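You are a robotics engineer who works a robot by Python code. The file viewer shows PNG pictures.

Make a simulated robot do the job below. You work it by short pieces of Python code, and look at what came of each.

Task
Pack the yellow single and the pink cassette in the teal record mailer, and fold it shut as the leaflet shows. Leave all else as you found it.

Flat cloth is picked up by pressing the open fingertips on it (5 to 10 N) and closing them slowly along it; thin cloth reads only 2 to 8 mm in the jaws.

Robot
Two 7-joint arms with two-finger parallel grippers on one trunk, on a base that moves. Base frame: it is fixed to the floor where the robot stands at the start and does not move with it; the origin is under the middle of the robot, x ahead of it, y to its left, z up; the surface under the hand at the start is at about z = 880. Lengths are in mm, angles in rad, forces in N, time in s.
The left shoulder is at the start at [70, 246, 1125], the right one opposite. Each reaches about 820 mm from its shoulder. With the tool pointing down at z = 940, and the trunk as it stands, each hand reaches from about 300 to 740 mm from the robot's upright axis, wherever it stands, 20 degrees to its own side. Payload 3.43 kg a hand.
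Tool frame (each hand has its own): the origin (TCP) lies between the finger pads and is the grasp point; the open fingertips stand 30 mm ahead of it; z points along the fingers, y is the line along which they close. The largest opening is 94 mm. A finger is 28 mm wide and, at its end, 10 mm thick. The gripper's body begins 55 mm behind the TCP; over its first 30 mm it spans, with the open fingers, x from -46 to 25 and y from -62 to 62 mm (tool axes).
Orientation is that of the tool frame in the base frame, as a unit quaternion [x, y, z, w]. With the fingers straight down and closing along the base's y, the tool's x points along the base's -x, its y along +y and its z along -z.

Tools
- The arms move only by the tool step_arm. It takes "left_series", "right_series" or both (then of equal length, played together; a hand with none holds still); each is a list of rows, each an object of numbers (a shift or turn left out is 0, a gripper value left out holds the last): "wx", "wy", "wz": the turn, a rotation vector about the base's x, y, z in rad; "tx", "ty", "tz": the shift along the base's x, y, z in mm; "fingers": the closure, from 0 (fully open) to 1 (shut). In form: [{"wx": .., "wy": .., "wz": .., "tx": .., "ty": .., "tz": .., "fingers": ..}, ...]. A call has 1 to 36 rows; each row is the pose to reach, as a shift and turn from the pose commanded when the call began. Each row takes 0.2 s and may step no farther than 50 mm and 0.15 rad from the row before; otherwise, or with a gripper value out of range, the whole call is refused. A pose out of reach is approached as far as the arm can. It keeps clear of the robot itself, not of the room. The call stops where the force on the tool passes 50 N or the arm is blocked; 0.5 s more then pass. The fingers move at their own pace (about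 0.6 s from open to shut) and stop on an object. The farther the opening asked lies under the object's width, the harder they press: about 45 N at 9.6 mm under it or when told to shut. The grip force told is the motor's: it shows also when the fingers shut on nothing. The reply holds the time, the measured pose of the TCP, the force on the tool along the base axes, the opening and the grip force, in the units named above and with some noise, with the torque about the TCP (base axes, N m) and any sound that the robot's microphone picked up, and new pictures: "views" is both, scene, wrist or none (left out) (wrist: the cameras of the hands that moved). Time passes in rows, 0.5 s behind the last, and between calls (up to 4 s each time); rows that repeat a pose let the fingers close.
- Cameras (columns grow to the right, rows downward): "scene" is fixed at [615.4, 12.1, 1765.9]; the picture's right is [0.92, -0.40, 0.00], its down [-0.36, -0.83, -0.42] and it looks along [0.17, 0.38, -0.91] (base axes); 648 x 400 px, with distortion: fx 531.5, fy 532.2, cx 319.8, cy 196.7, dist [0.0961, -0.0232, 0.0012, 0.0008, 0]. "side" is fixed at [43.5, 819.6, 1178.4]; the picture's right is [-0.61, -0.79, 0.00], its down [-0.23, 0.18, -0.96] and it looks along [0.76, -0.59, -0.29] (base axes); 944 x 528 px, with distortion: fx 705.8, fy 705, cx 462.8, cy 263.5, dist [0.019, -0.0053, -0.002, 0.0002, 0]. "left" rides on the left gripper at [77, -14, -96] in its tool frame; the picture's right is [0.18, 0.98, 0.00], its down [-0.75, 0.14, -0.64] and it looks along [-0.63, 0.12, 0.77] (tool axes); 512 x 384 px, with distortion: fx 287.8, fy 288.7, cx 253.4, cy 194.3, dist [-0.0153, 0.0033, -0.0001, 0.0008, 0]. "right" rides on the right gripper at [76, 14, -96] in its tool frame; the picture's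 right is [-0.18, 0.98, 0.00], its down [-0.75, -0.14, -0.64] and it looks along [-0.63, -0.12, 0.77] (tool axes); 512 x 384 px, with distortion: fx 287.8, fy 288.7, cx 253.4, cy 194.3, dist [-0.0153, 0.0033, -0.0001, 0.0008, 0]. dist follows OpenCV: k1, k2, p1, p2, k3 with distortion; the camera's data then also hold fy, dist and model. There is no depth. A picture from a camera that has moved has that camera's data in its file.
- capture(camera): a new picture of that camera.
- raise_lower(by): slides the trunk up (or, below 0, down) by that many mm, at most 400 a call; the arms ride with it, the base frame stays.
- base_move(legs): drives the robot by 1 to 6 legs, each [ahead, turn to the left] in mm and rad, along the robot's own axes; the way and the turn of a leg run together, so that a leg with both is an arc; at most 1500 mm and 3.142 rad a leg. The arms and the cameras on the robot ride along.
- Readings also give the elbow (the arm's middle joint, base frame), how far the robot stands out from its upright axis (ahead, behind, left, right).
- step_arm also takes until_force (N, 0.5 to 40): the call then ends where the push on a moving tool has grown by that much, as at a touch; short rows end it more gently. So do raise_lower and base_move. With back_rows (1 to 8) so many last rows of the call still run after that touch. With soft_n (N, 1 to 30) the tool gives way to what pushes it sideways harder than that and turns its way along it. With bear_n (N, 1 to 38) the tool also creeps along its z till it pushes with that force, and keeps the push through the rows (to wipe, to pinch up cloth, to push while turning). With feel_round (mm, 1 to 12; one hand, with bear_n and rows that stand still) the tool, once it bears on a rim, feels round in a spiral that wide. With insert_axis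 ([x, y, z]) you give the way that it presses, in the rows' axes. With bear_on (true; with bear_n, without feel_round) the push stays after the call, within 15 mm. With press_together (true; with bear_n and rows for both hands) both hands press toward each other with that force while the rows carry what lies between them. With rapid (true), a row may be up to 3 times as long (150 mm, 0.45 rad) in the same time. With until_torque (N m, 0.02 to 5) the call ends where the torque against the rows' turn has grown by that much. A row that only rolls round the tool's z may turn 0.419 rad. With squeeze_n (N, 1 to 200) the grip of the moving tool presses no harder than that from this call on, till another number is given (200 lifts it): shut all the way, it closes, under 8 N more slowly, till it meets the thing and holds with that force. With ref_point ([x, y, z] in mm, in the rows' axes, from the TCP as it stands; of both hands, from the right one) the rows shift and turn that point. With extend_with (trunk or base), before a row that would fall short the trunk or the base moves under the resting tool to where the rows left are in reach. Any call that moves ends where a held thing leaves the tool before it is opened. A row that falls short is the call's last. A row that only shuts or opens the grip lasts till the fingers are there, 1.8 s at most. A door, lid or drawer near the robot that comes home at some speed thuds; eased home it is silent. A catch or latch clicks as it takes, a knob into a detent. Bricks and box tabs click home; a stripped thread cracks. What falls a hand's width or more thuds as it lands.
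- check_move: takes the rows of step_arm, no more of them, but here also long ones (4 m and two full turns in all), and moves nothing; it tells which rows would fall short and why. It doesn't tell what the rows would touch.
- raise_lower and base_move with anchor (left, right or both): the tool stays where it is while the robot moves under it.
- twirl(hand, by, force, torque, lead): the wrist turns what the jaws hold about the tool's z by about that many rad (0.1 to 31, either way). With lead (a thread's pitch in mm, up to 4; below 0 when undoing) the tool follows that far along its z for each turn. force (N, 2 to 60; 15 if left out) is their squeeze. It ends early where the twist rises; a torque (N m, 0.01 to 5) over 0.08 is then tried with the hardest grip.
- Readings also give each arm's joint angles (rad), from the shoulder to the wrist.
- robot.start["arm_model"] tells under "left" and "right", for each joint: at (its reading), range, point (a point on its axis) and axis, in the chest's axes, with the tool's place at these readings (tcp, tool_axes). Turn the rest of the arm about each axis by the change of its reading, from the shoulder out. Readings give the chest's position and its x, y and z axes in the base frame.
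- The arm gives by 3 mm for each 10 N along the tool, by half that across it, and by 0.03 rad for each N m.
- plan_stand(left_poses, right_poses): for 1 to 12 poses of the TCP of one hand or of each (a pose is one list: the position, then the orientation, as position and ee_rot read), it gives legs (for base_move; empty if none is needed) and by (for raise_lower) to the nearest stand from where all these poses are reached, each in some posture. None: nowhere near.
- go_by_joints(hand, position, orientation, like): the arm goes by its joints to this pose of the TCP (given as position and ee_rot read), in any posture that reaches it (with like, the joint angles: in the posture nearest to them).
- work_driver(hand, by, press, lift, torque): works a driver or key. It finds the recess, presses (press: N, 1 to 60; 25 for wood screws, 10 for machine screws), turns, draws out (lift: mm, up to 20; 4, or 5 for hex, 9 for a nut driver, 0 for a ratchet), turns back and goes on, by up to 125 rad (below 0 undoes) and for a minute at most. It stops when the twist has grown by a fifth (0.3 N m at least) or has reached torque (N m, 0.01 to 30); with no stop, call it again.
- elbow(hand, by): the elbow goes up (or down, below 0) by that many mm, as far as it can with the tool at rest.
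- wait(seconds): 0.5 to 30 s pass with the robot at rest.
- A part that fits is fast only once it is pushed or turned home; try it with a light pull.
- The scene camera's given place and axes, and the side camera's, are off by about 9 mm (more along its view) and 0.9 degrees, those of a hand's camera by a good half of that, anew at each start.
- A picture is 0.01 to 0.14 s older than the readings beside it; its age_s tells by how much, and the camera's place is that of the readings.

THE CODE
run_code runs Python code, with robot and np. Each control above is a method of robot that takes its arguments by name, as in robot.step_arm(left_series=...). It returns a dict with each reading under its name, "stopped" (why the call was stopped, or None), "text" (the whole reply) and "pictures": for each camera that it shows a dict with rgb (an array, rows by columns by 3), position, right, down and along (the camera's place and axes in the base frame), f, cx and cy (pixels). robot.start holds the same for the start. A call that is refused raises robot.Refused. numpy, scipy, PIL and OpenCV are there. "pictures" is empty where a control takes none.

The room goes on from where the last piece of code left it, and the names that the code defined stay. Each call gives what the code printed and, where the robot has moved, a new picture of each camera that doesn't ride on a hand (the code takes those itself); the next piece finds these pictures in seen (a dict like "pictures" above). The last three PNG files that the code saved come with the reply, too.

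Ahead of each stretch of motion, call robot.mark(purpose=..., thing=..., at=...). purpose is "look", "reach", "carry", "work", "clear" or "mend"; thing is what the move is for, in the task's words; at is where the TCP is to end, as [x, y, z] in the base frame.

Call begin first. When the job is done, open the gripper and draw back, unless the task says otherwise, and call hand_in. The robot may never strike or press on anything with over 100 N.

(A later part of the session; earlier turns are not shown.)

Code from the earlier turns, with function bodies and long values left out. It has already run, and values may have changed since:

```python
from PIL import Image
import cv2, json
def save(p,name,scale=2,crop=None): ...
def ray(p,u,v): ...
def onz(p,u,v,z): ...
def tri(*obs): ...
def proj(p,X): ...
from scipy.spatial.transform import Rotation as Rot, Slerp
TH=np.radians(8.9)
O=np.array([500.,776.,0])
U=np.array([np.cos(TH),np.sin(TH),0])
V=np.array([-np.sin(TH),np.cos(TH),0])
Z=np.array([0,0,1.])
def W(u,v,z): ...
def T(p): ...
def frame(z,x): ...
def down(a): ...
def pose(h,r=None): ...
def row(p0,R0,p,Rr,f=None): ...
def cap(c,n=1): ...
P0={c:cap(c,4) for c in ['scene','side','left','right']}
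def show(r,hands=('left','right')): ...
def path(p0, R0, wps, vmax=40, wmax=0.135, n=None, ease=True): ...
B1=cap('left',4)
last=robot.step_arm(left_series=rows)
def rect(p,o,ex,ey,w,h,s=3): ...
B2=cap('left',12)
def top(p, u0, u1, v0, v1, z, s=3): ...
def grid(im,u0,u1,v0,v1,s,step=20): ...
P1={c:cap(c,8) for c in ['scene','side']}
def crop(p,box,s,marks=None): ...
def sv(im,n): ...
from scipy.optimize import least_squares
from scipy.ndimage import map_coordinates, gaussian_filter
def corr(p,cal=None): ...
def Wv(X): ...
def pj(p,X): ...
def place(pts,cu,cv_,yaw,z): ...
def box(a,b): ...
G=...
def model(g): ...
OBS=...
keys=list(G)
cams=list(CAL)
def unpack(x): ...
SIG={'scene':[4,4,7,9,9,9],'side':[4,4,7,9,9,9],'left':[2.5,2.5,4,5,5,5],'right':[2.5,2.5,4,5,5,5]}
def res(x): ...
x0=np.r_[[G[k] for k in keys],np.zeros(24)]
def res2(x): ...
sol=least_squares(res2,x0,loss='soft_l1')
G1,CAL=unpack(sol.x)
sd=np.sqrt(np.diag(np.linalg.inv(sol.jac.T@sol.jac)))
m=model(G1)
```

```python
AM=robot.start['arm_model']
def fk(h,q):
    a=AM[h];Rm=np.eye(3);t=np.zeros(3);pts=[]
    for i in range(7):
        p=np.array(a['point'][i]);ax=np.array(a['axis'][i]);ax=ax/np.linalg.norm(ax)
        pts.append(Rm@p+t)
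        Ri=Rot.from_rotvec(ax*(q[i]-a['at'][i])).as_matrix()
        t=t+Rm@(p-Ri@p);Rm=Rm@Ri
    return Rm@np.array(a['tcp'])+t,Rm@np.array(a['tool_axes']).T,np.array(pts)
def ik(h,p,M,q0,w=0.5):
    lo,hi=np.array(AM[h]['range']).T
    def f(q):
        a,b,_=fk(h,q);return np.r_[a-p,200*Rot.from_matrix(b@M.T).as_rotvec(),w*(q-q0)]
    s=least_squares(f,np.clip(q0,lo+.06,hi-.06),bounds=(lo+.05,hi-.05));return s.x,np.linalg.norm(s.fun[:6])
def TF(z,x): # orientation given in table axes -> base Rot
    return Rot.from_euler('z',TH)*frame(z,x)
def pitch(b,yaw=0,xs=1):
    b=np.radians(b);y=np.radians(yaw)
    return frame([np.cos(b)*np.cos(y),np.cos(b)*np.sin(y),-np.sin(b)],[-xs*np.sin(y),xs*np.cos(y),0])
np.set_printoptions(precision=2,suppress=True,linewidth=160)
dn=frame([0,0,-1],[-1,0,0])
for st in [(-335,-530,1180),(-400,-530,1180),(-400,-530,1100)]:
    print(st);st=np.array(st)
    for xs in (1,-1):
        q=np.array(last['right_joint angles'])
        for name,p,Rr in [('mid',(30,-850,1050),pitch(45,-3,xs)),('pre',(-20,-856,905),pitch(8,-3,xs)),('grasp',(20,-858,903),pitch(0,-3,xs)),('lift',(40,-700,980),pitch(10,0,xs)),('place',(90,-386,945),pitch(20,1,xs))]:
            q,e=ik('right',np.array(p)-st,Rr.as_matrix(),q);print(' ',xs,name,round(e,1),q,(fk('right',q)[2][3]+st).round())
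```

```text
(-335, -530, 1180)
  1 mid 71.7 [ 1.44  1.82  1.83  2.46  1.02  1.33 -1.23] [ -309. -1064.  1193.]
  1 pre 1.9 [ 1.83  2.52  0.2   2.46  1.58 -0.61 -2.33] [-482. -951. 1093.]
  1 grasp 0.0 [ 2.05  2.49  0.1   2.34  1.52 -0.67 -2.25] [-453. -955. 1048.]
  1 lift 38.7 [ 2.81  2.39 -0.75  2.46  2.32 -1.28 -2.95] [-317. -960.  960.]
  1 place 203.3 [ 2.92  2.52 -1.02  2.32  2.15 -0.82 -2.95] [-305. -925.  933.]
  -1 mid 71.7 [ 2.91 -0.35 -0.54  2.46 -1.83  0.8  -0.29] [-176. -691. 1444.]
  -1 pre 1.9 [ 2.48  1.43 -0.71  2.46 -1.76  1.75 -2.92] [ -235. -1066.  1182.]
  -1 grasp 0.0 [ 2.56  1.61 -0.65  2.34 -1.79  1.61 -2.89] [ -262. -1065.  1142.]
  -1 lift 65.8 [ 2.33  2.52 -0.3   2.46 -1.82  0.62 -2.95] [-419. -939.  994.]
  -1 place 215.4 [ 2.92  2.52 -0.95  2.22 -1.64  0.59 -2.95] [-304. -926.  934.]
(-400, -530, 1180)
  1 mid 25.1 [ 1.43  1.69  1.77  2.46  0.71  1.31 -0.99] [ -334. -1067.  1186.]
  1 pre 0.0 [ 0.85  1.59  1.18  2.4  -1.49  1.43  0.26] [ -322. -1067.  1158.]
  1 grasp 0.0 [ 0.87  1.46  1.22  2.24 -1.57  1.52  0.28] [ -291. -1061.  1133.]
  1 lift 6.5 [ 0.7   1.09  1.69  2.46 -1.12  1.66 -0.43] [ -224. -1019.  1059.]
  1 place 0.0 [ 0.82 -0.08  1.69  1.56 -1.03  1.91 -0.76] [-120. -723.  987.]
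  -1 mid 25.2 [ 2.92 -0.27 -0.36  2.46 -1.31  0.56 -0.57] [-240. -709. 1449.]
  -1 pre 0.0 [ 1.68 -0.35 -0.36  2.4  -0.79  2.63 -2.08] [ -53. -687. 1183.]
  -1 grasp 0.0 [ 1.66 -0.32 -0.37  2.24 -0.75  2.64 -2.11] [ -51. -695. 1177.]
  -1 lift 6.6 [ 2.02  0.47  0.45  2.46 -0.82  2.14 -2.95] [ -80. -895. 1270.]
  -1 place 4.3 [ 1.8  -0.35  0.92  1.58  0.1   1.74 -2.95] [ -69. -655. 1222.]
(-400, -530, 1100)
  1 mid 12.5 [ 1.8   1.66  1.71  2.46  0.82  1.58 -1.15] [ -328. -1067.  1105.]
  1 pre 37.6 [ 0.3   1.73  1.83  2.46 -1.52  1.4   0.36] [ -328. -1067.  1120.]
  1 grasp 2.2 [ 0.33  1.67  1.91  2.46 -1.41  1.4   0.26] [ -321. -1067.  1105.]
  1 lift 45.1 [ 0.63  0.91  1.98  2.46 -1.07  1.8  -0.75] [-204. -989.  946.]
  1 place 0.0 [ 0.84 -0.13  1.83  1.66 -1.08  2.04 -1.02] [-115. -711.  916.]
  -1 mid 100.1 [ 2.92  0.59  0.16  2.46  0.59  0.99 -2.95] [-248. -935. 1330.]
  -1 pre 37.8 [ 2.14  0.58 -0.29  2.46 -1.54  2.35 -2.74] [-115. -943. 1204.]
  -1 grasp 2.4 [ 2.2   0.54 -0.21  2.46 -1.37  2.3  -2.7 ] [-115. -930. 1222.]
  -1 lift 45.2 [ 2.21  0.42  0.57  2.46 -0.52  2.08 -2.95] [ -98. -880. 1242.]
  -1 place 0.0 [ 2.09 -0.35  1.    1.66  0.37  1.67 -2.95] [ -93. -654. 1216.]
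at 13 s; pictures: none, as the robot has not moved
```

```python
RT=Rot.from_euler('z',TH)
def chk(h,st,wps,hd=0,verbose=True):
    # wps in table frame for a robot standing at st=(u,v,chest z), heading hd (deg, table frame)
    x,y,a=last['robot x, y, heading'];cz=last['chest position'][2]
    Rr=Rot.from_euler('z',a-np.radians(hd));p0,R0=pose(h);rows=[]
    for p,Rw in wps:
        q=Rr.apply(np.array(p,float)-[st[0],st[1],0])+[x,y,cz-st[2]]
        rows.append(row(p0,R0,q,Rr*Rw))
    t=robot.check_move(**{h+'_series':rows})['text']
    if verbose:print(h,st,t)
    return t
for st in [(-450,-520,1255),(-450,-520,1180),(-520,-520,1180),(-520,-520,1100),(-450,-420,1180)]:
  for xs in (1,-1):
    print(xs,end=' ')
    chk('right',st,[((60,-760,1100),pitch(65,-3,xs)),((10,-830,1000),pitch(30,-3,xs)),((-20,-856,908),pitch(8,-3,xs)),((30,-858,903),pitch(0,-3,xs)),((30,-850,960),pitch(5,0,xs)),((60,-600,990),pitch(10,0,xs)),((100,-386,945),pitch(20,1,xs))])
```

```text
1 right (-450, -520, 1255) every row is in reach
-1 right (-450, -520, 1255) right hand would fall short: row 1, 2 (row 1: joint 7 at its end (1 is at the shoulder); short by 273.0 mm and 1.501 rad; another posture of the arm reaches the last pose; with extend_with the robot looks for a place from which the rows are in reach)
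1 right (-450, -520, 1180) right hand would fall short: row 2, 3 (row 2: joint 4 at its end (1 is at the shoulder); short by 9.0 mm and 0.035 rad; another posture of the arm reaches the last pose; with extend_with the robot looks for a place from which the rows are in reach)
-1 right (-450, -520, 1180) right hand would fall short: row 1, 2, 3 (row 1: joint 7 at its end (1 is at the shoulder); short by 258.0 mm and 1.518 rad; another posture of the arm reaches the last pose; with extend_with the robot looks for a place from which the rows are in reach)
1 right (-520, -520, 1180) every row is in reach
-1 right (-520, -520, 1180) right hand would fall short: row 1, 2 (row 1: joint 7 at its end (1 is at the shoulder); short by 252.0 mm and 1.536 rad; another posture of the arm reaches the last pose; with extend_with the robot looks for a place from which the rows are in reach)
1 right (-520, -520, 1100) every row is in reach
-1 right (-520, -520, 1100) right hand would fall short: row 1, 2 (row 1: joint 7 at its end (1 is at the shoulder); short by 254.0 mm and 1.553 rad; another posture of the arm reaches the last pose; with extend_with the robot looks for a place from which the rows are in reach)
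1 right (-450, -420, 1180) right hand would fall short: row 6, 7 (row 6: joint 1, 2 at its end (1 is at the shoulder); short by 32.0 mm and 0.017 rad; another posture of the arm reaches the last pose; with extend_with the robot looks for a place from which the rows are in reach)
-1 right (-450, -420, 1180) right hand would fall short: row 1, 2 (row 1: joint 7 at its end (1 is at the shoulder); short by 350.0 mm and 1.518 rad; another posture of the arm reaches the last pose; with extend_with the robot looks for a place from which the rows are in reach)
at 13 s; pictures: scene, side
```

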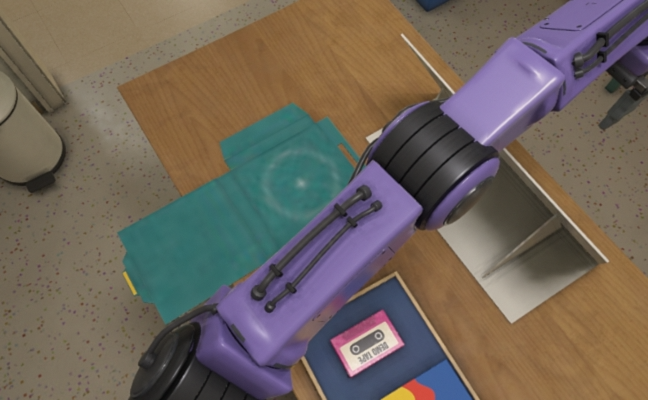

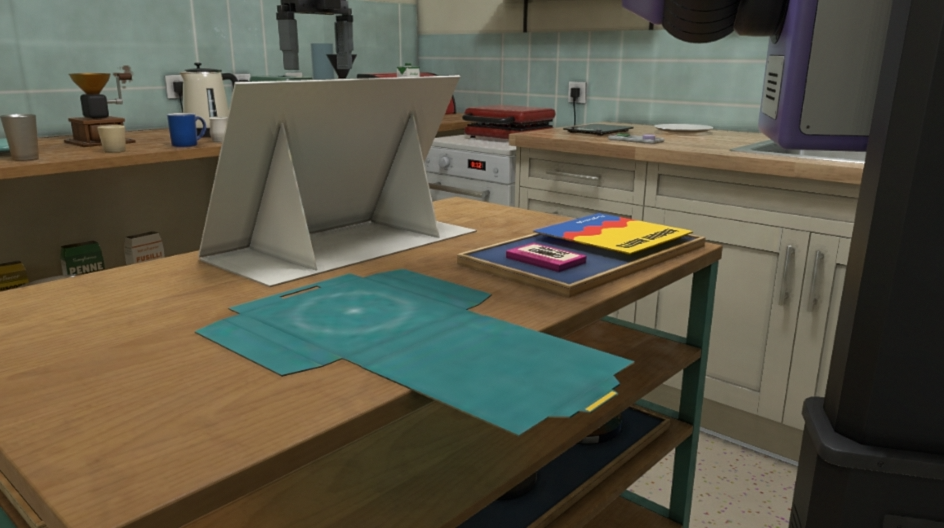

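```python
def hist(r):
    global last;last=r;return r
def go(left=None,right=None,lf=None,rf=None,vmax=40,wmax=0.135,check=True,ease=True,n=None,hold=0,**kw):
    # waypoints (p, R) in the table frame; lf/rf: closure, one number or list spread along the way
    S={};N=0
    for h,w in (('left',left),('right',right)):
        if w is not None:
            p0,R0=CMD.get(h) or pose(h);ww=[(Wv(p),RT*Rw) for p,Rw in w]
            S[h]=(p0,R0,ww);N=max(N,n or len(path(p0,R0,ww,vmax,wmax,ease=ease)))
    args={};outs={}
    for h,(p0,R0,ww) in S.items():
        out=path(p0,R0,ww,vmax,wmax,n=N,ease=ease);out+=[out[-1]]*hold;f=lf if h=='left' else rf
        fs=[None]*len(out) if f is None else ([f]*len(out) if np.isscalar(f) else np.interp(np.linspace(0,1,len(out)),np.linspace(0,1,len(f)),f))
        args[h+'_series']=[row(p0,R0,*o,x) for o,x in zip(out,fs)];outs[h]=out[-1]
    if check:
        t=robot.check_move(**args)['text']
        if 'every row is in reach' not in t: print('NOT MOVED:',t);return None
    r=hist(robot.step_arm(**args,**kw))
    for h in S:
        free=r['stopped'] is None and not any(k in kw for k in ('bear_n','soft_n'))
        CMD[h]=outs[h] if free else None
    show(r,tuple(S));return r
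CMD={}
def mark(purpose,thing,p): robot.mark(purpose=purpose,thing=thing,at=[float(x) for x in Wv(p)])
def dyaw(a): return frame([0,0,-1],[np.cos(np.radians(a)),np.sin(np.radians(a)),0])
mark('clear','leaflet',(153,-932,1225))
go(left=[((430,-640,1222),dyaw(15)),((153,-932,1225),dyaw(118))])
mark('reach','yellow single',(140,-505,1209))
hist(robot.base_move(legs=[[-250,0],[0,1.079]]));CMD={};show(last)
print(last['robot x, y, heading'],T([*last['robot x, y, heading'][:2],0]))
def capc(c,n=4): p=cap(c,n);p['cam']=c;return p
L3=capc('left');R3=capc('right');save(L3,'left.png');save(R3,'right.png')
```

```text
t 20.6 stopped None
left T [ 152.89 -931.77 1225.6 ] F(uvz) [0.41 0.04 0.5 ] w 94.1 g 0.1 z [0.0, 0.0, -1.0] x [-0.47, 0.88, 0.0] q [1.581, 1.323, 2.051, 2.051, -0.195, -2.681, 1.909] elb [ 214.12 -633.15 1269.9 ]
t 25.5 stopped None
left T [ -37.71 -191.07 1225.7 ] F(uvz) [-0.07  0.82  0.  ] w 94.1 g 0.0 z [-0.01, 0.0, -1.0] x [-1.0, 0.03, 0.01] q [1.587, 1.321, 2.046, 2.049, -0.192, -2.683, 1.911] elb [-266.94    3.04 1269.9 ]
right T [ 142.33 -507.94 1209.5 ] F(uvz) [-0.14 -0.89  0.3 ] w 94.0 g 0.0 z [-0.0, -0.0, -1.0] x [-1.0, 0.02, 0.0] q [2.063, -0.079, 1.084, 0.805, 1.658, 1.918, -3.0] elb [-120.47 -715.68 1378.6 ]
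[135.5, 204.0, 0.13] [-448.61 -508.72    0.  ]
at 26 s; pictures: scene, side, left.png, right.png
```

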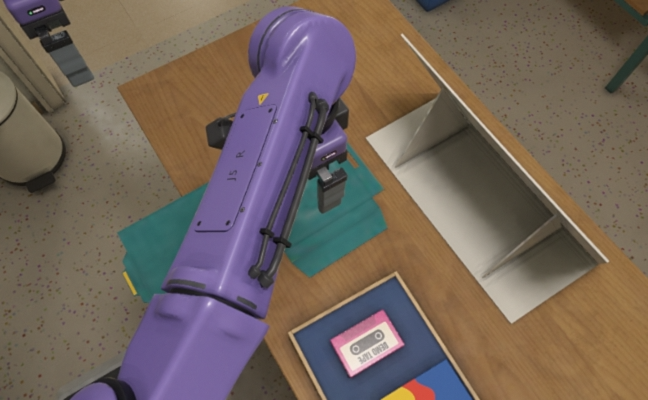

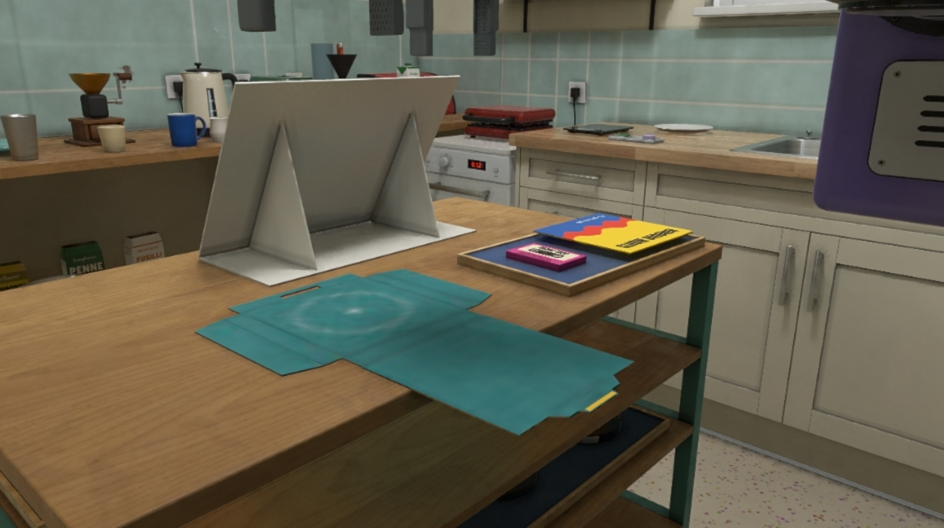

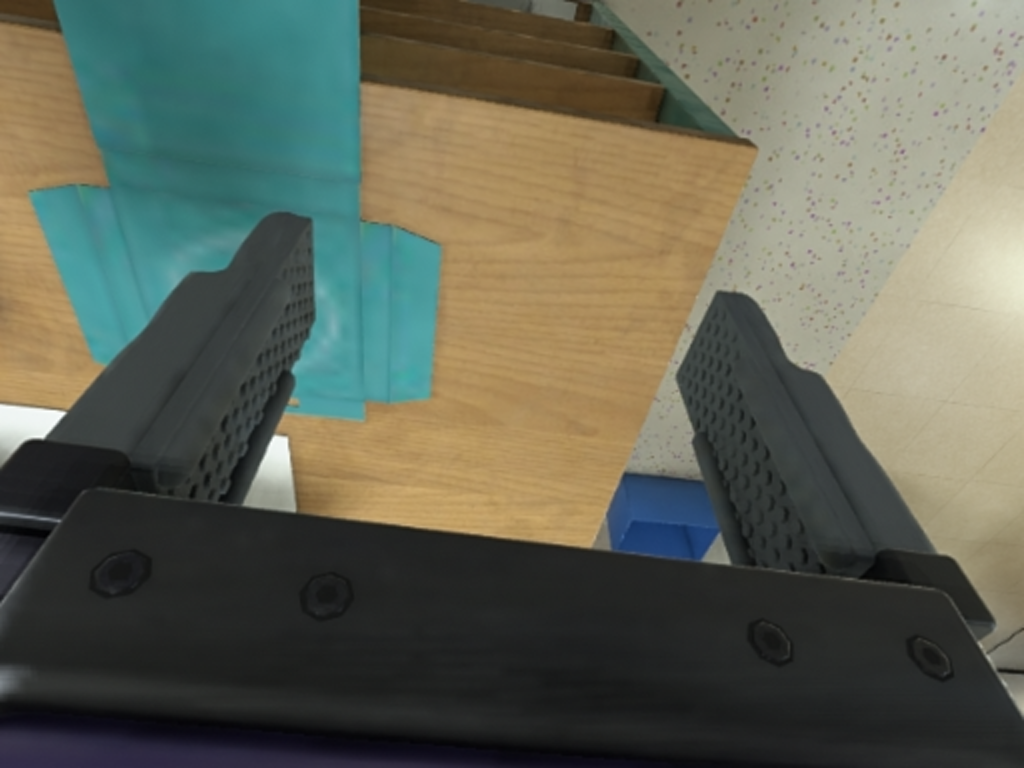

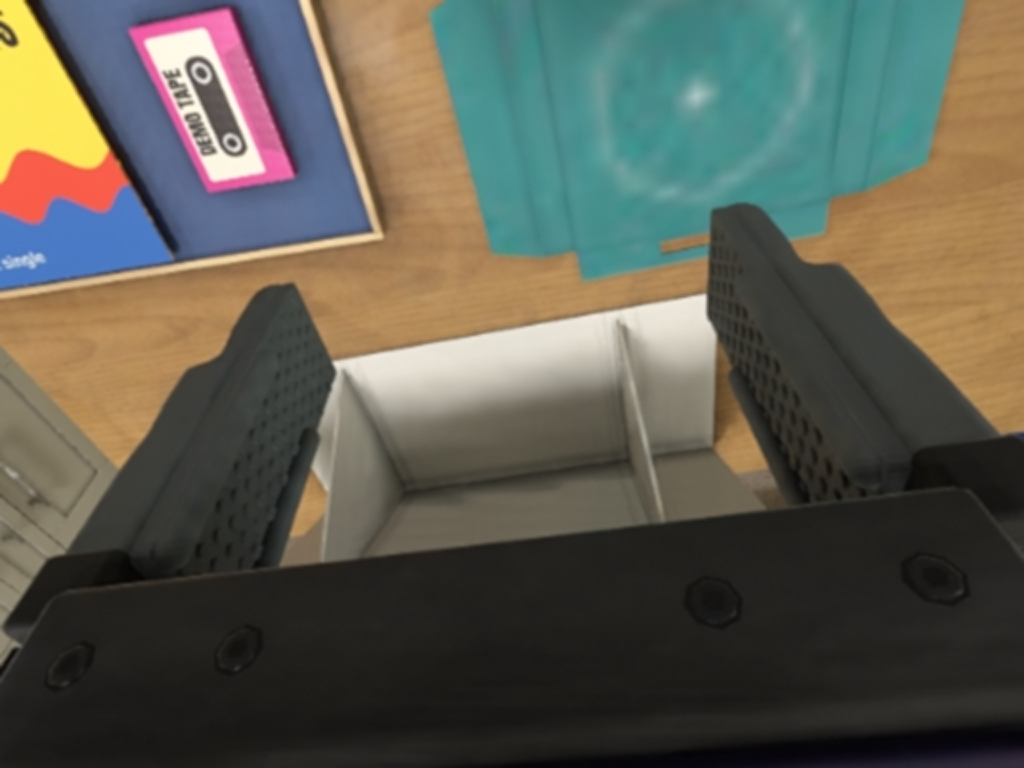

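```python
P3={c:capc(c) for c in ['scene','side']}
mark('reach','yellow single',(-45,-856,920))
r=go(right=[((70,-740,1110),pitch(68,-3)),((0,-835,1005),pitch(32,-3)),((-45,-856,920),pitch(6,-3))],rf=[0,0.2,0.62])
R4=capc('right',6);P4={c:capc(c) for c in ['scene','side']}
sv(crop(R4,(0,0,512,384),3),'a.png');sv(crop(P4['side'],(520,150,944,360),4),'b.png')
```

```text
t 30.4 stopped None
right T [ -47.8  -856.62  921.7 ] F(uvz) [ 0.29 -0.75 -0.5 ] w 36.1 g 0.1 z [0.99, -0.05, -0.1] x [0.05, 1.0, 0.0] q [1.552, 1.18, 0.34, 2.135, -1.532, 1.763, 0.375] elb [ -268.84 -1025.15  1223.8 ]
at 30 s; pictures: scene, side, a.png, b.png
```

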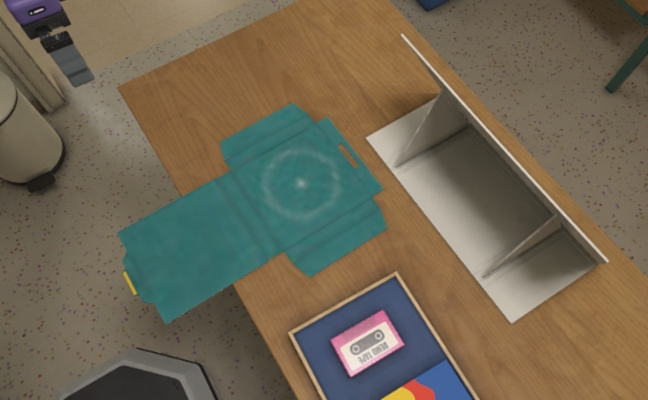

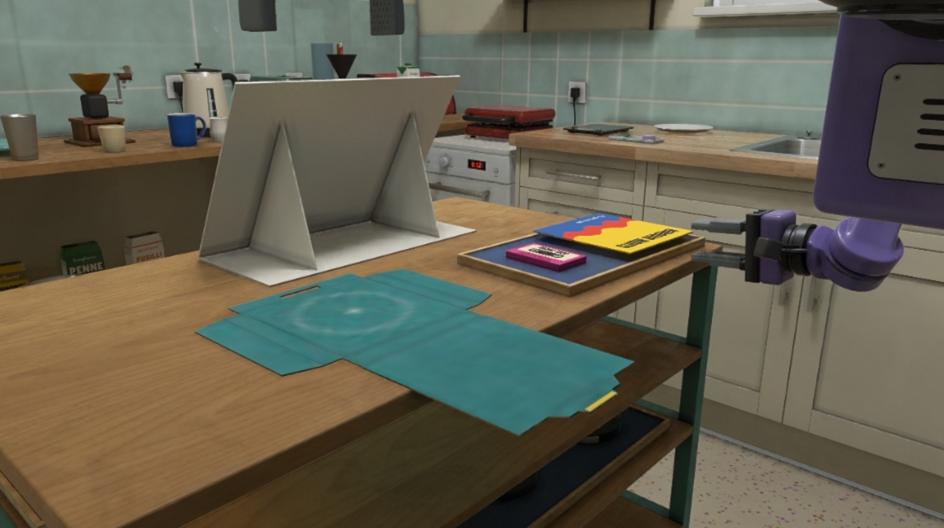

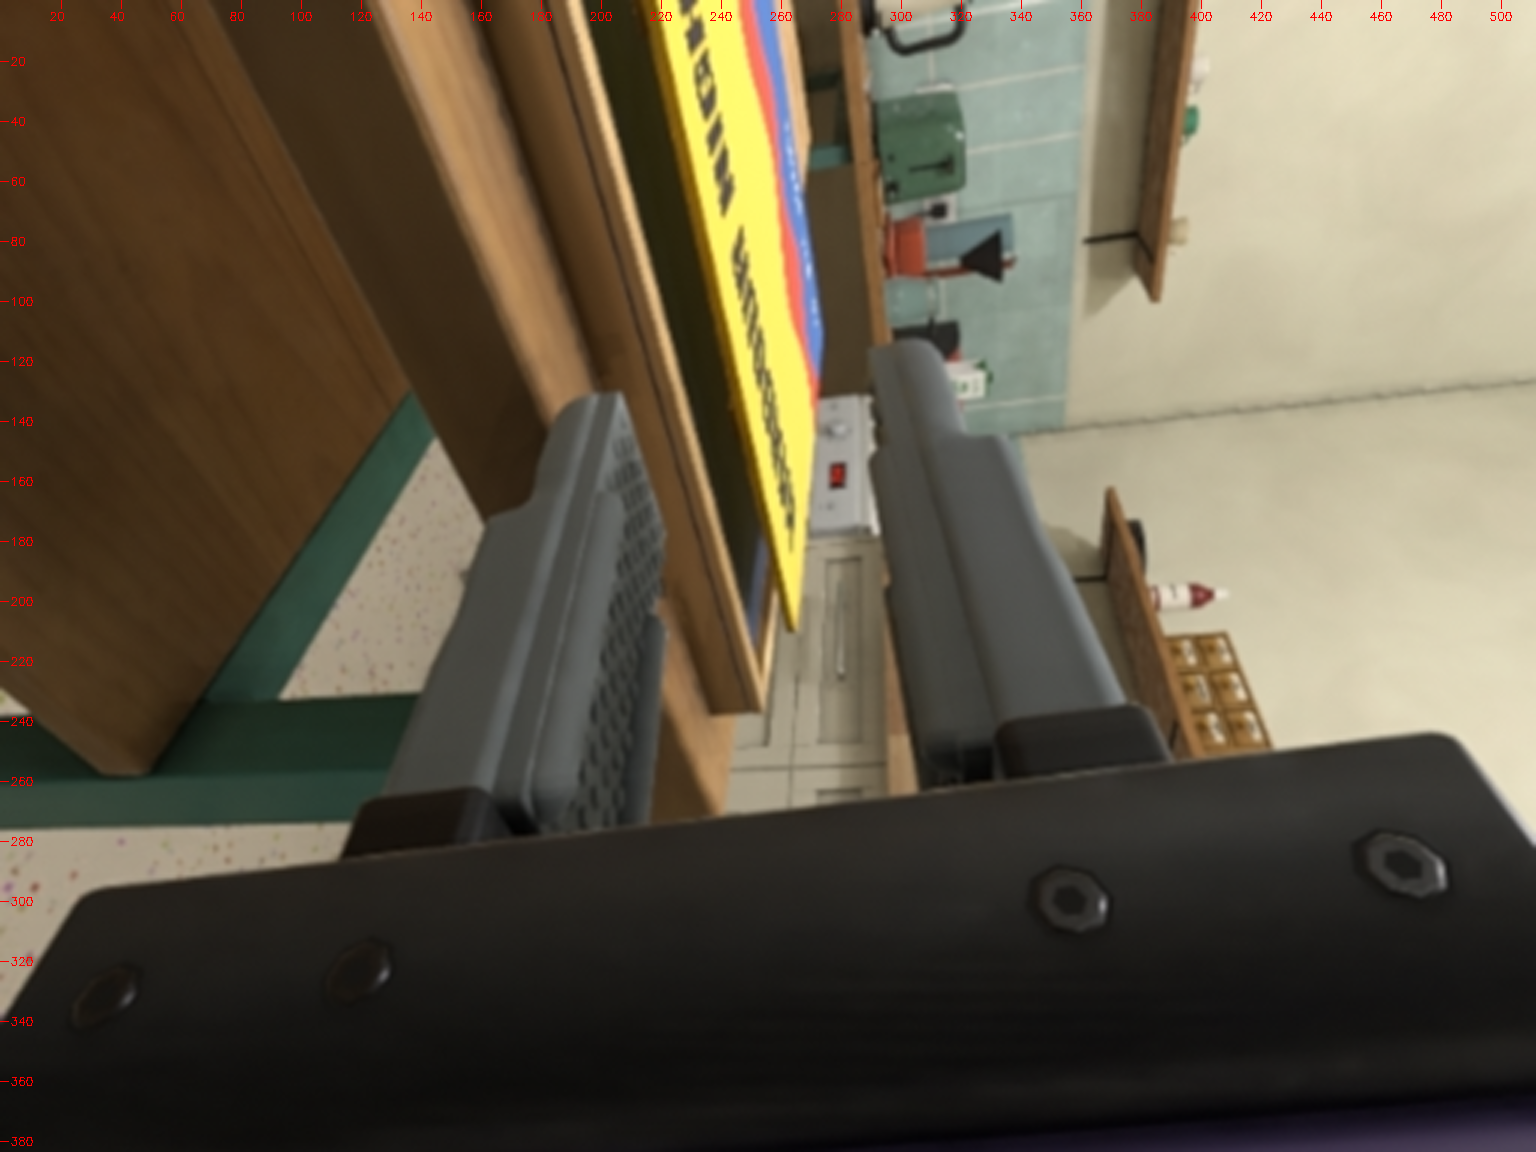

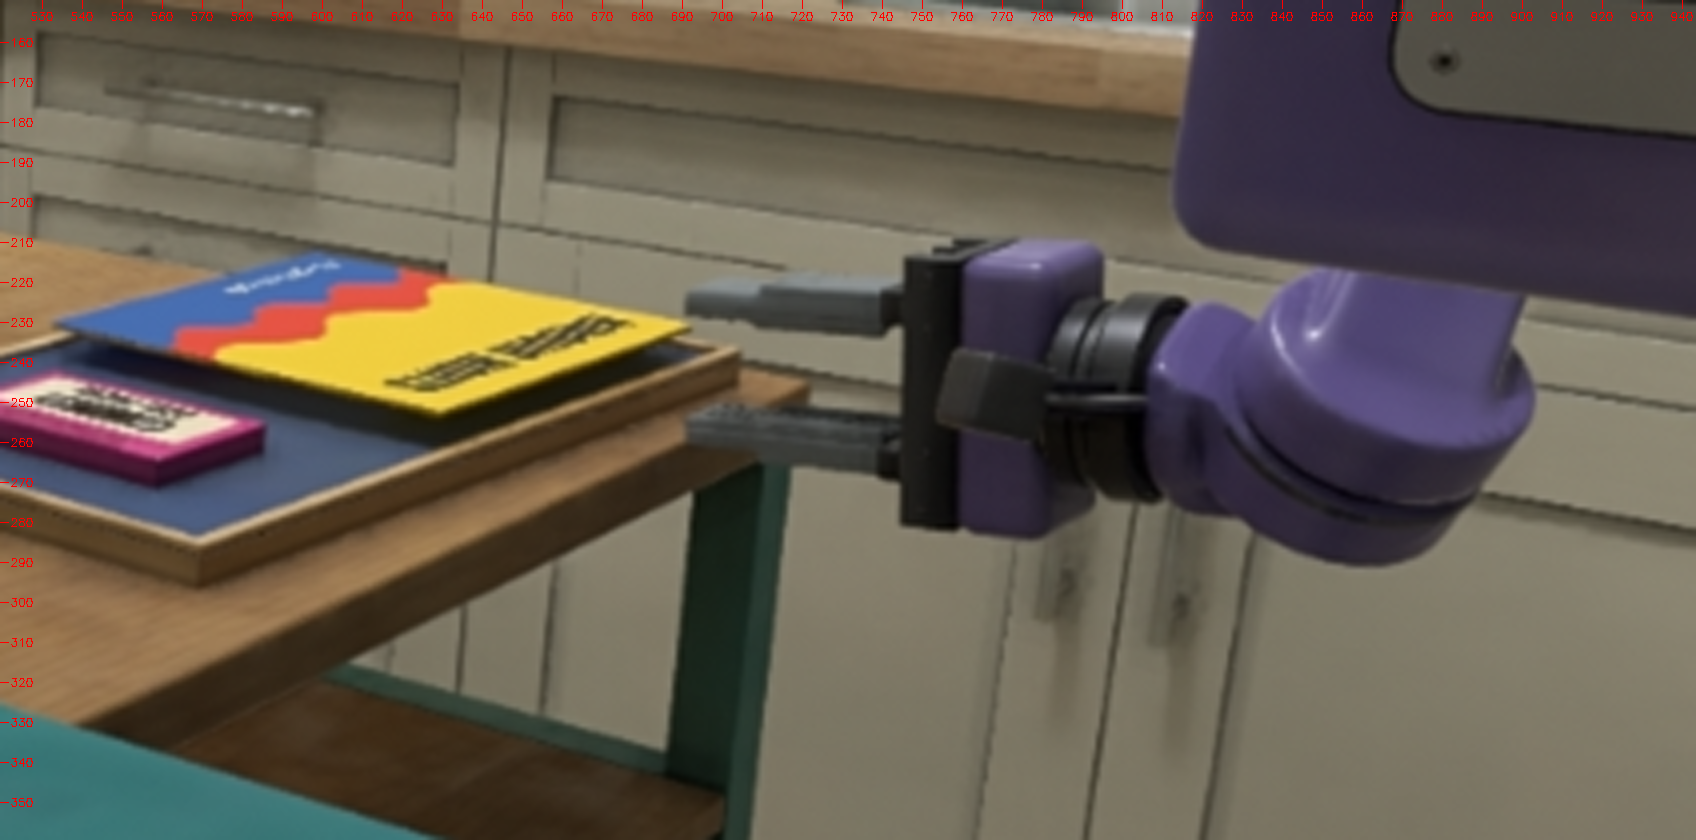

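```python
def draw(im,p,segs,box,s,col=(255,0,255)):
    q=corr(p)
    for a,b in segs:
        X=np.linspace(np.array(a,float),np.array(b,float),24)
        ok=(Wv(X)-q['position'])@q['along']>15
        if ok.sum()<2: continue
        uv=(pj(q,X[ok])-box[:2]+.5)*s
        uv=uv[(np.abs(uv)<4000).all(1)]
        if len(uv)>1:cv2.polylines(im,[(uv*16).astype(np.int32)],False,col,1,cv2.LINE_AA,4)
    return im
def tool2T(r,h,pts):
    p,Rr=pose(h,r);return T(p+Rr.apply(np.array(pts,float)))
def fsegs(r,h):
    w=r[h+'_width']/2;S=[]
    for s in (1,-1):
        c=tool2T(r,h,[(14,s*w,30),(-14,s*w,30),(-14,s*(w+10),30),(14,s*(w+10),30),(14,s*w,0),(-14,s*w,0),(14,s*(w+10),0)])
        S+=[(c[0],c[1]),(c[1],c[2]),(c[2],c[3]),(c[3],c[0]),(c[0],c[4]),(c[1],c[5]),(c[3],c[6])]
    return S
r4=last
m=model(G1)
loop=lambda k:[(m[k+a],m[k+b]) for a,b in [('FL','NL'),('NL','NR'),('NR','FR'),('FR','FL')]]
bx=(110,0,350,270)
sv(draw(crop(R4,bx,5),R4,loop('s')+loop('r')+[(m['tNL'],m['tNR'])]+fsegs(r4,'right'),bx,5),'a.png')
bx=(600,200,760,290)
sv(draw(crop(P4['side'],bx,9),P4['side'],loop('s')+loop('r')+[(m['tNL'],m['tNR'])]+fsegs(r4,'right'),bx,9),'b.png')
bx=(490,90,690,270)
sv(draw(crop(P0['side'],bx,7),P0['side'],fsegs(robot.start,'left'),bx,7),'c.png')
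```

```text
at 30 s; pictures: a.png, b.png, c.png
```

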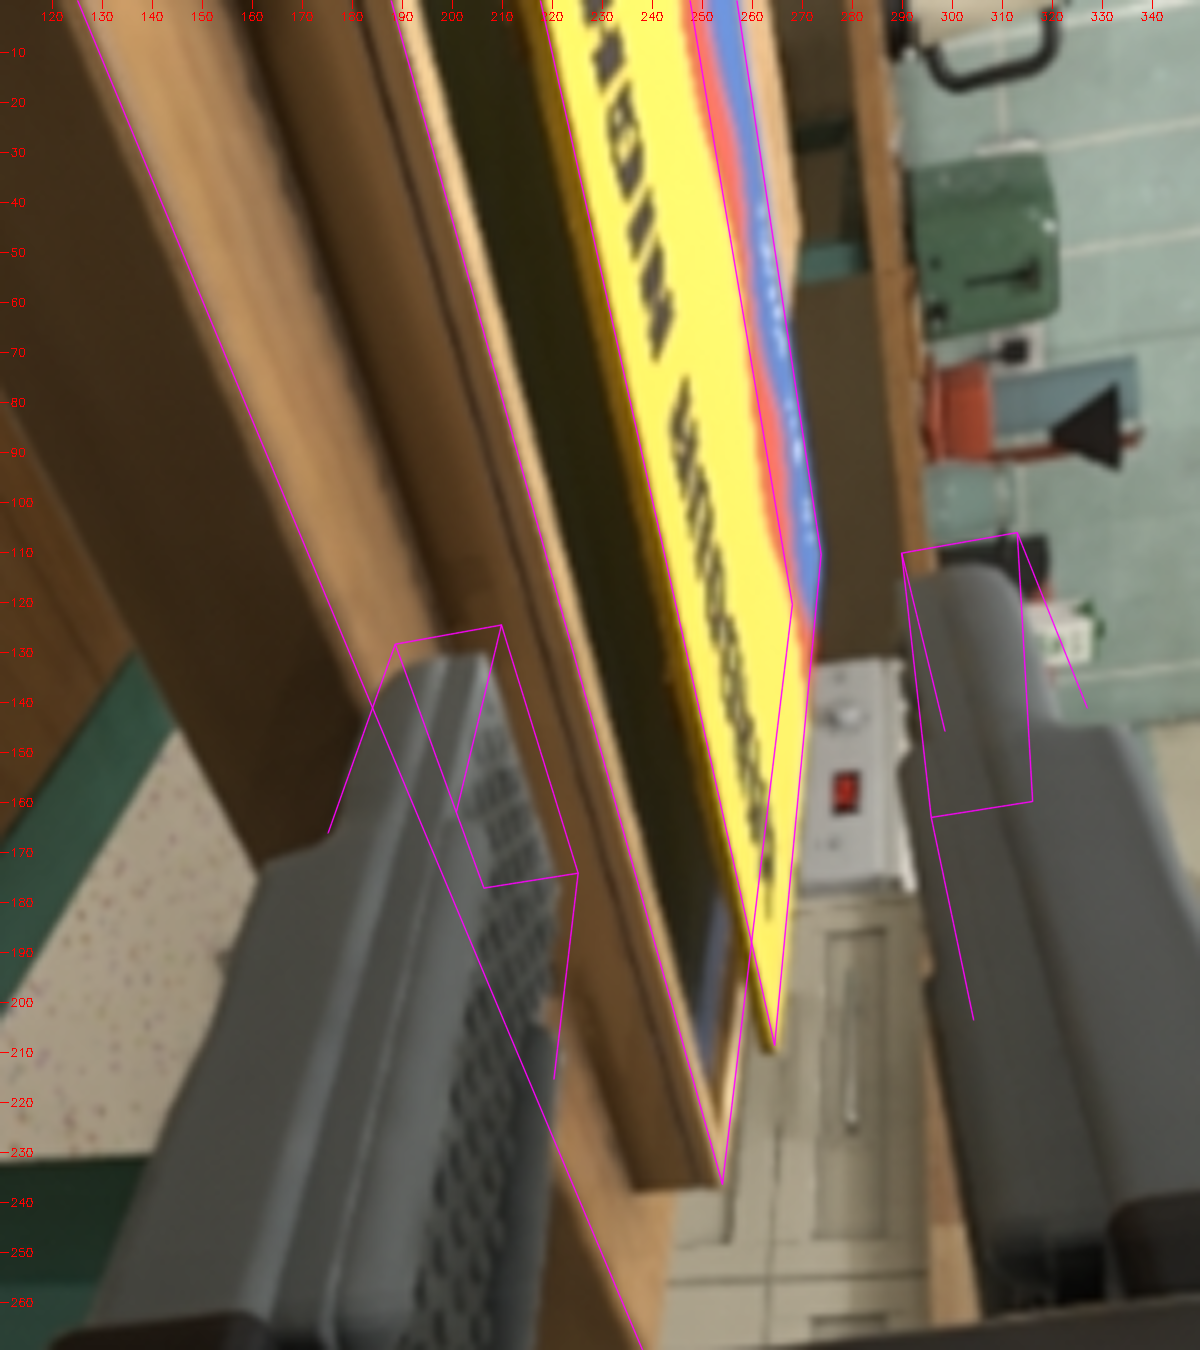

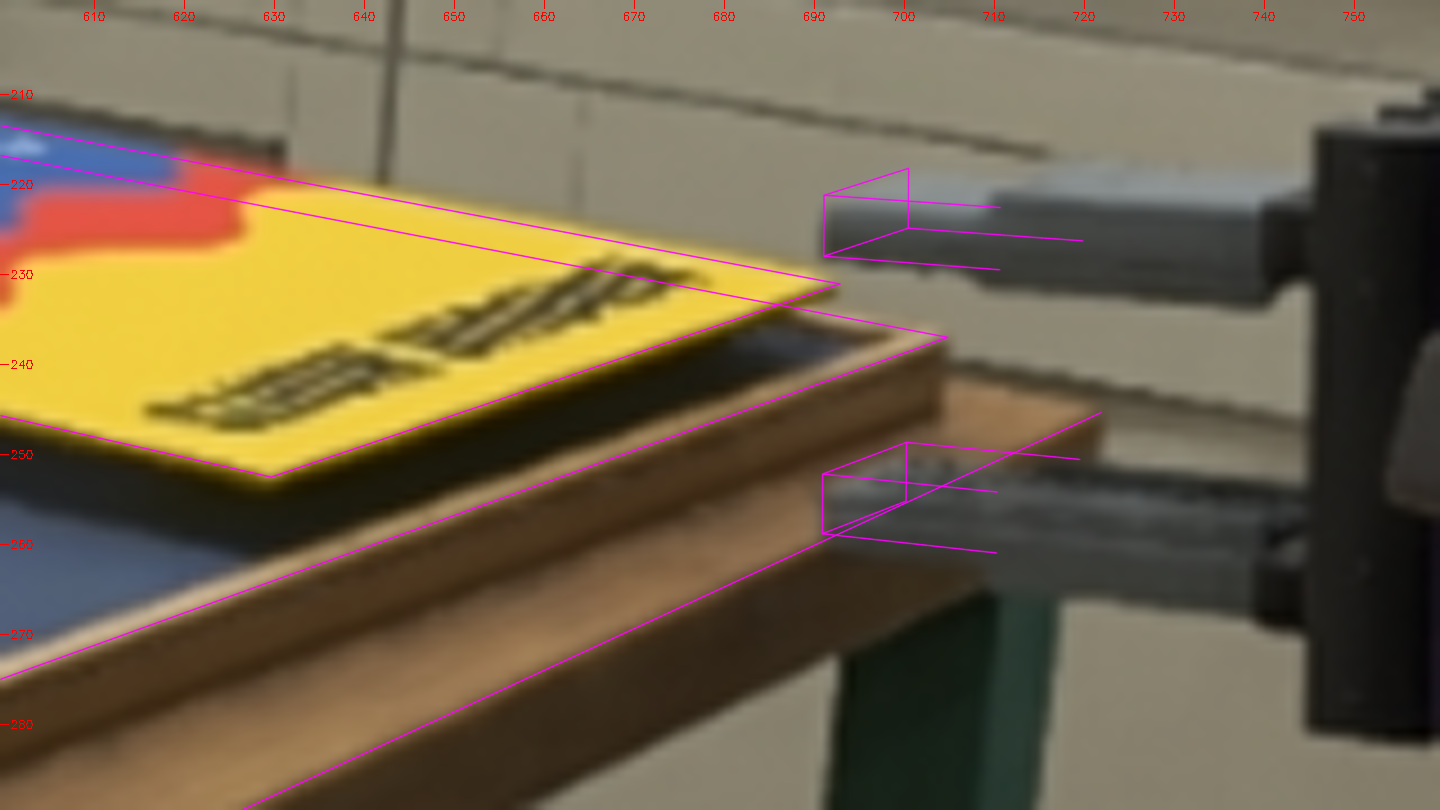

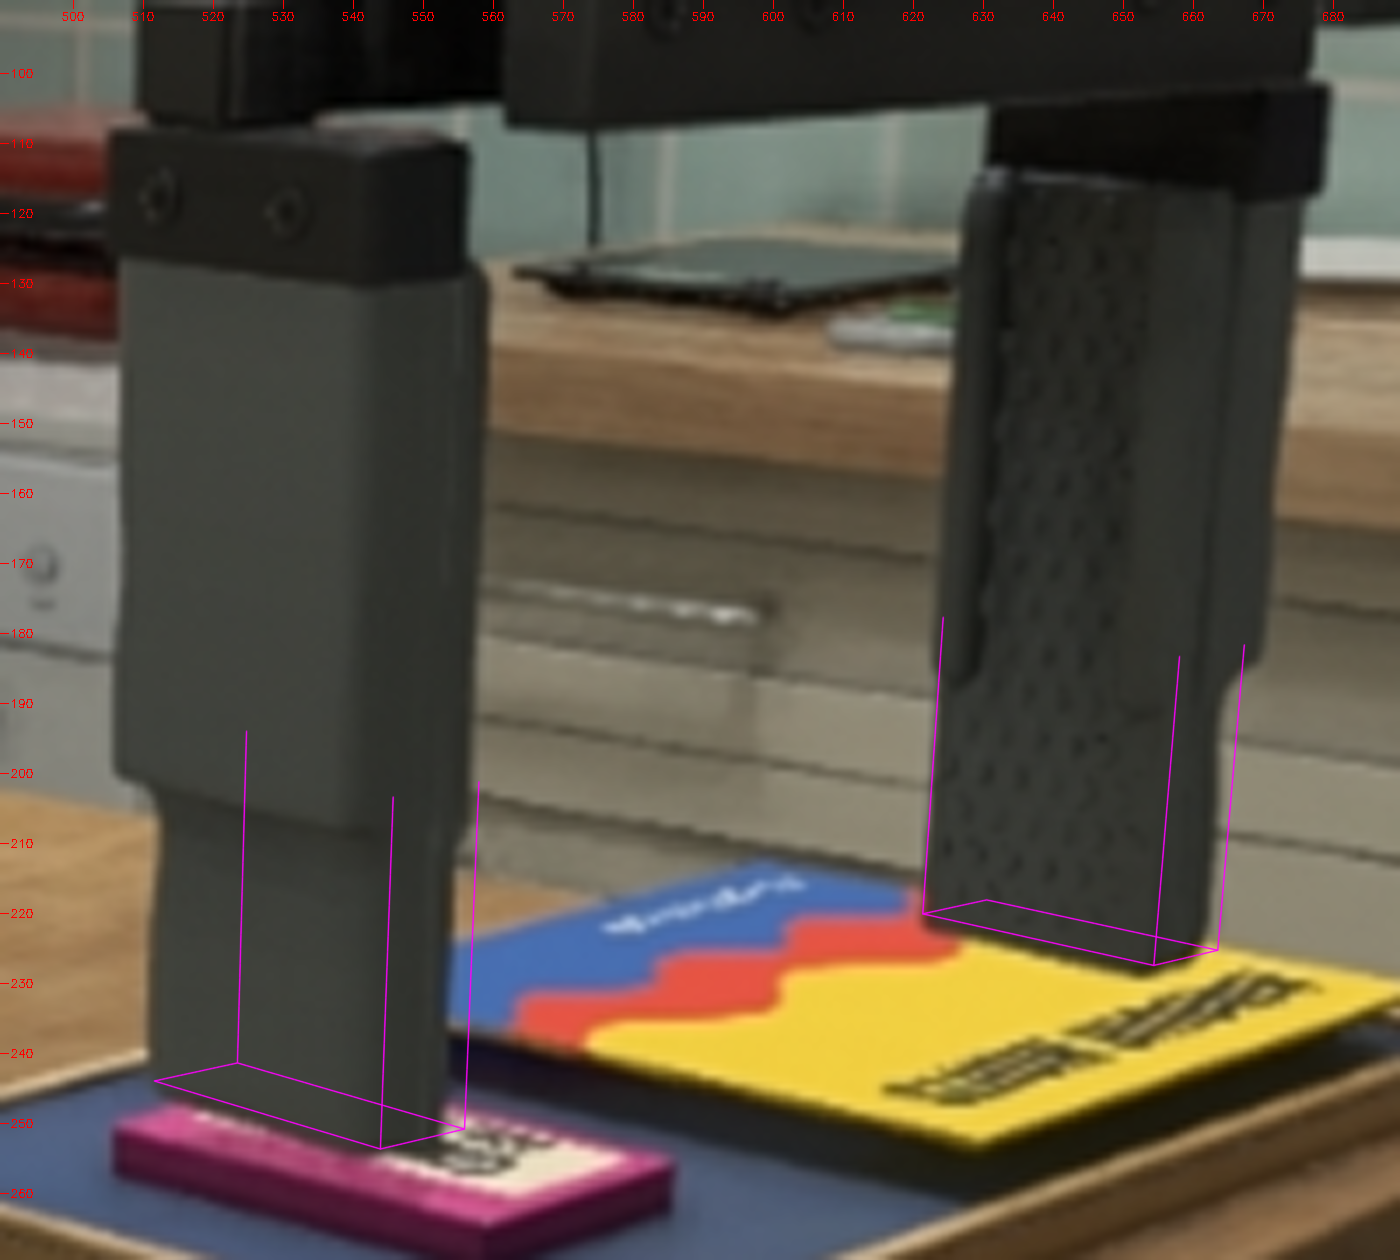

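```python
def gmask(p,w=94):
    # pixels of a hand picture that the gripper hides (nominal camera)
    M=np.zeros(p['rgb'].shape[:2],np.uint8)
    if p['cam'] not in ('left','right'): return M
    s=1 if p['cam']=='right' else -1
    c=dict(p,position=np.array([76.5,14*s,-96]),right=np.array([-0.1837*s,0.983,0]),down=np.array([-0.7535,-0.1407*s,-0.642]),along=np.array([-0.631,-0.118*s,0.7665]))
    for sg in (1,-1):
        for z0,z1,t in ((0,33,11),(-56,2,18)):
            pts=np.array([(x,sg*(w/2+y),z) for x in (-16,16) for y in (-1,t) for z in (z0,z1)])
            cv2.fillConvexPoly(M,cv2.convexHull(proj(c,pts).astype(np.int32)),1)
    uv=proj(c,np.array([(26,-62,-54),(26,62,-54)]));cv2.fillConvexPoly(M,np.array([uv[0],uv[1],[uv[1][0],384],[uv[0][0],384]]).astype(np.int32),1)
    return cv2.dilate(M,np.ones((13,13),np.uint8))
def edgepts(p,q,a,b,mask=None,rng=2.5,step=7,thr=5,trim=0.1):
    uv=pj(q,np.array([a,b]));n=int(np.clip(np.linalg.norm(uv[1]-uv[0])/step,3,40))
    ts=np.linspace(trim,1-trim,n);X=a+ts[:,None]*(b-a);c=pj(q,X);d=pj(q,X+0.01*(b-a))-c;d/=np.linalg.norm(d,axis=1,keepdims=True);nr=d[:,::-1]*[1,-1]
    if 'sm' not in p:p['sm']=gaussian_filter(p['rgb'].astype(float),(0.6,0.6,0))
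    H,Wd=p['sm'].shape[:2];out=[];ss=np.arange(-rng-.5,rng+.51,0.125)
    for t,x,ci,di,ni in zip(ts,X,c,d,nr):
        if not(4<ci[0]<Wd-5 and 4<ci[1]<H-5) or (Wv(x)-q['position'])@q['along']<30:continue
        if mask is not None and mask[int(ci[1]),int(ci[0])]:continue
        pts=ci+ss[:,None,None]*ni+np.arange(-2,3)[None,:,None]*di
        pr=np.stack([map_coordinates(p['sm'][...,k],[pts[...,1],pts[...,0]],order=1).mean(1) for k in range(3)],1)
        g=np.linalg.norm(pr[8:]-pr[:-8],axis=1);i=g.argmax()
        if g[i]<thr or i in(0,len(g)-1):continue
        wv=np.clip(g-0.7*g[i],0,None);wv[np.abs(np.arange(len(g))-i)>8]=0
        out.append((t,*(ci+(wv@ss[4:-4])/wv.sum()*ni),*ni))
    return np.array(out).reshape(-1,5)
G1.update(st=2.4,rw=5.5)
def model2(g):
    m=model(g)
    for k in ['sNL','sNR']:m[k+'b']=m[k]-[0,0,g['st']]
    m.update(zip(['iFL','iNL','iNR','iFR'],place(box(g['ra']-2*g['rw'],g['rb']-2*g['rw']),g['ru'],g['rv'],g['ryaw'],g['z0']+g['rh'])))
    m['t1']=m['tNL']*.75+m['tNR']*.25;m['t2']=m['tNL']*.48+m['tNR']*.52;m['t3']=m['tNL']*.25+m['tNR']*.75;m['t4']=m['tNL']*.35+m['tNR']*.65
    m['r1']=m['rNL']*.55+m['rNR']*.45;m['i1']=m['iNL']*.55+m['iNR']*.45
    return m
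E=lambda s:[tuple(x.split('-')) for x in s.split()]
cas='cFL-cNL cNL-cNR cNR-cFR cFR-cFL ';sing='sFL-sNL sNL-sNR sNR-sFR sFR-sFL '
VIEWS=[(P0['scene'],94,E(cas+'fL-fR lF-lN rF-rN dL-eL dR-eR tNL-t1 t2-t4 tNL-tFL rFL-rNL')),
(P1['side'],94,E(cas+sing+'fL-fR rF-rN dR-eR tNL-t1 t2-tNR rFL-rNL rNL-rNR')),
(P0['right'],94,E('cNR-cFR cFR-cFL '+sing+'t2-tNR rFL-rNL rNL-rNR rF-rN')),
(B1,94,E(cas+sing+'rFL-rNL rFL-rFR fL-fR rF-rN dR-eR')),
(P0['left'],94,E('dL-eL dR-eR tNL-t1')),
(L3,94,E('dL-eL dR-eR tNL-t1 tNL-tFL lF-lN rF-rN fL-fR')),
(R3,94,E(cas+'sFL-sNL sFR-sFL lF-lN rF-rN fL-fR rFL-rNL rFL-rFR')),
(R4,36,E('sNL-sNR sNLb-sNRb sNR-sFR r1-rNR i1-iNR t3-tNR'))]
OBS.append((R4,dict(sNR=(264.3,209.6),rNR=(254,237))))
keys=list(G1);x0=np.r_[[G1[k] for k in keys],np.concatenate([CAL[c] for c in cams])];xg=x0.copy()
SIG={'scene':[5,5,9,9,9,9],'side':[5,5,9,9,9,9],'left':[3,3,6,6,6,6],'right':[3,3,6,6,6,6]}
hv=[p for p,_,_ in VIEWS if p['cam'] in('left','right')]
x0=np.r_[x0,np.zeros(6*len(hv))]
def camof(p,cal,x):
    for i,h in enumerate(hv):
        if h is p: return corr(p,{p['cam']:cal[p['cam']]+x[len(keys)+24+6*i:len(keys)+30+6*i]})
    return corr(p,cal)
for it in range(3):
    g,cal=unpack(x0);m=model2(g);DAT=[]
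    for p,w,es in VIEWS:
        mk=gmask(p,w);q=camof(p,cal,x0)
        DAT.append([(a,b,edgepts(p,q,m[a],m[b],mk,rng=1.75 if p is R4 else 2)) for a,b in es])
    def res3(x):
        g,cal=unpack(x);m=model2(g);r=[]
        for (p,w,es),dd in zip(VIEWS,DAT):
            q=camof(p,cal,x)
            for a,b,e in dd:
                if len(e):r.append(((pj(q,m[a]+e[:,:1]*(m[b]-m[a]))-e[:,1:3])*e[:,3:]).sum(1)/(0.25*np.sqrt(max(len(e),2)/2)))
        for p,o in OBS:r.append(((pj(camof(p,cal,x),np.array([m[k] for k in o]))-np.array(list(o.values())))/0.7).ravel())
        for c in cams:r.append(cal[c]/SIG[c])
        r.append((x[:len(keys)]-xg[:len(keys)])/30);r.append(x[len(keys)+24:]/np.tile([.6,.6,.6,1.2,1.2,1.2],len(hv)))
        return np.concatenate(r)
    sol=least_squares(res3,x0,loss='soft_l1',max_nfev=12);x0=sol.x
G2,CAL=unpack(x0);sd=np.sqrt(np.diag(np.linalg.inv(sol.jac.T@sol.jac)))
print({k:(float(round(G2[k],1)),float(round(s,1))) for k,s in zip(keys,sd)});print(CAL);print(x0[len(keys)+24:].reshape(-1,6))
im=crop(R4,(170,0,290,250),5).astype(float);sv((255*np.clip(im/90,0,1)**0.8).astype(np.uint8),'a.png')
```

```text
{'z0': (877.2, 1.0), 'tu': (-4.4, 0.5), 'tv': (-499.1, 0.9), 'tyaw': (0.3, 0.1), 'tw': (995.4, 2.7), 'mu': (194.0, 0.8), 'mv': (-385.6, 0.6), 'myaw': (1.0, 0.1), 'hw': (95.1, 0.6), 'hl': (96.0, 30.0), 'fw': (123.5, 0.6), 'sw': (161.5, 0.4), 'sl': (83.3, 0.5), 'le': (324.0, 1.1), 'lw': (97.2, 0.3), 'ru': (129.6, 0.7), 'rv': (-795.0, 0.9), 'ryaw': (-2.9, 0.1), 'ra': (209.3, 0.6), 'rb': (359.6, 1.1), 'rh': (15.8, 0.2), 'cu': (132.9, 0.7), 'cv': (-692.2, 0.7), 'cyaw': (-2.9, 0.2), 'ca': (99.6, 0.3), 'cb': (63.7, 0.2), 'cz': (901.1, 1.0), 'su': (126.4, 0.8), 'sv': (-864.6, 1.0), 'syaw': (-2.9, 0.2), 'sa': (185.4, 0.6), 'sb': (184.4, 1.0), 'sz': (904.4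, 1.0), 's1u': (393.9, 1.5), 's1v': (-368.5, 1.3), 's1z': (1141.7, 1.3), 's2u': (393.9, 1.2), 's2v': (-788.9, 1.1), 's2z': (1143.5, 1.2), 'st': (2.5, 0.1), 'rw': (8.0, 0.5)}
{'scene': array([-0.01,  0.62, -9.78,  1.14, -3.21, -2.25]), 'side': array([-2.49, -2.1 , -6.18,  1.04, 13.31, -0.25]), 'left': array([-0.83, -2.31,  7.35, -2.57, -2.92, -5.59]), 'right': array([-0.69,  0.35, 11.17, -4.47,  7.66,  3.37])}
[[ 0.17  0.03  0.01 -0.28  0.23 -0.32]
 [-0.02  0.21 -0.11 -0.17 -0.18  0.13]
 [-0.09  0.11  0.03 -0.18  0.18 -0.11]
 [ 0.08 -0.49  0.13  0.26 -0.11 -0.19]
 [-0.03  0.05 -0.27  0.16 -0.14  2.33]
 [-0.16 -0.07  0.33 -0.03  0.1  -0.76]]
at 30 s; pictures: a.png
```

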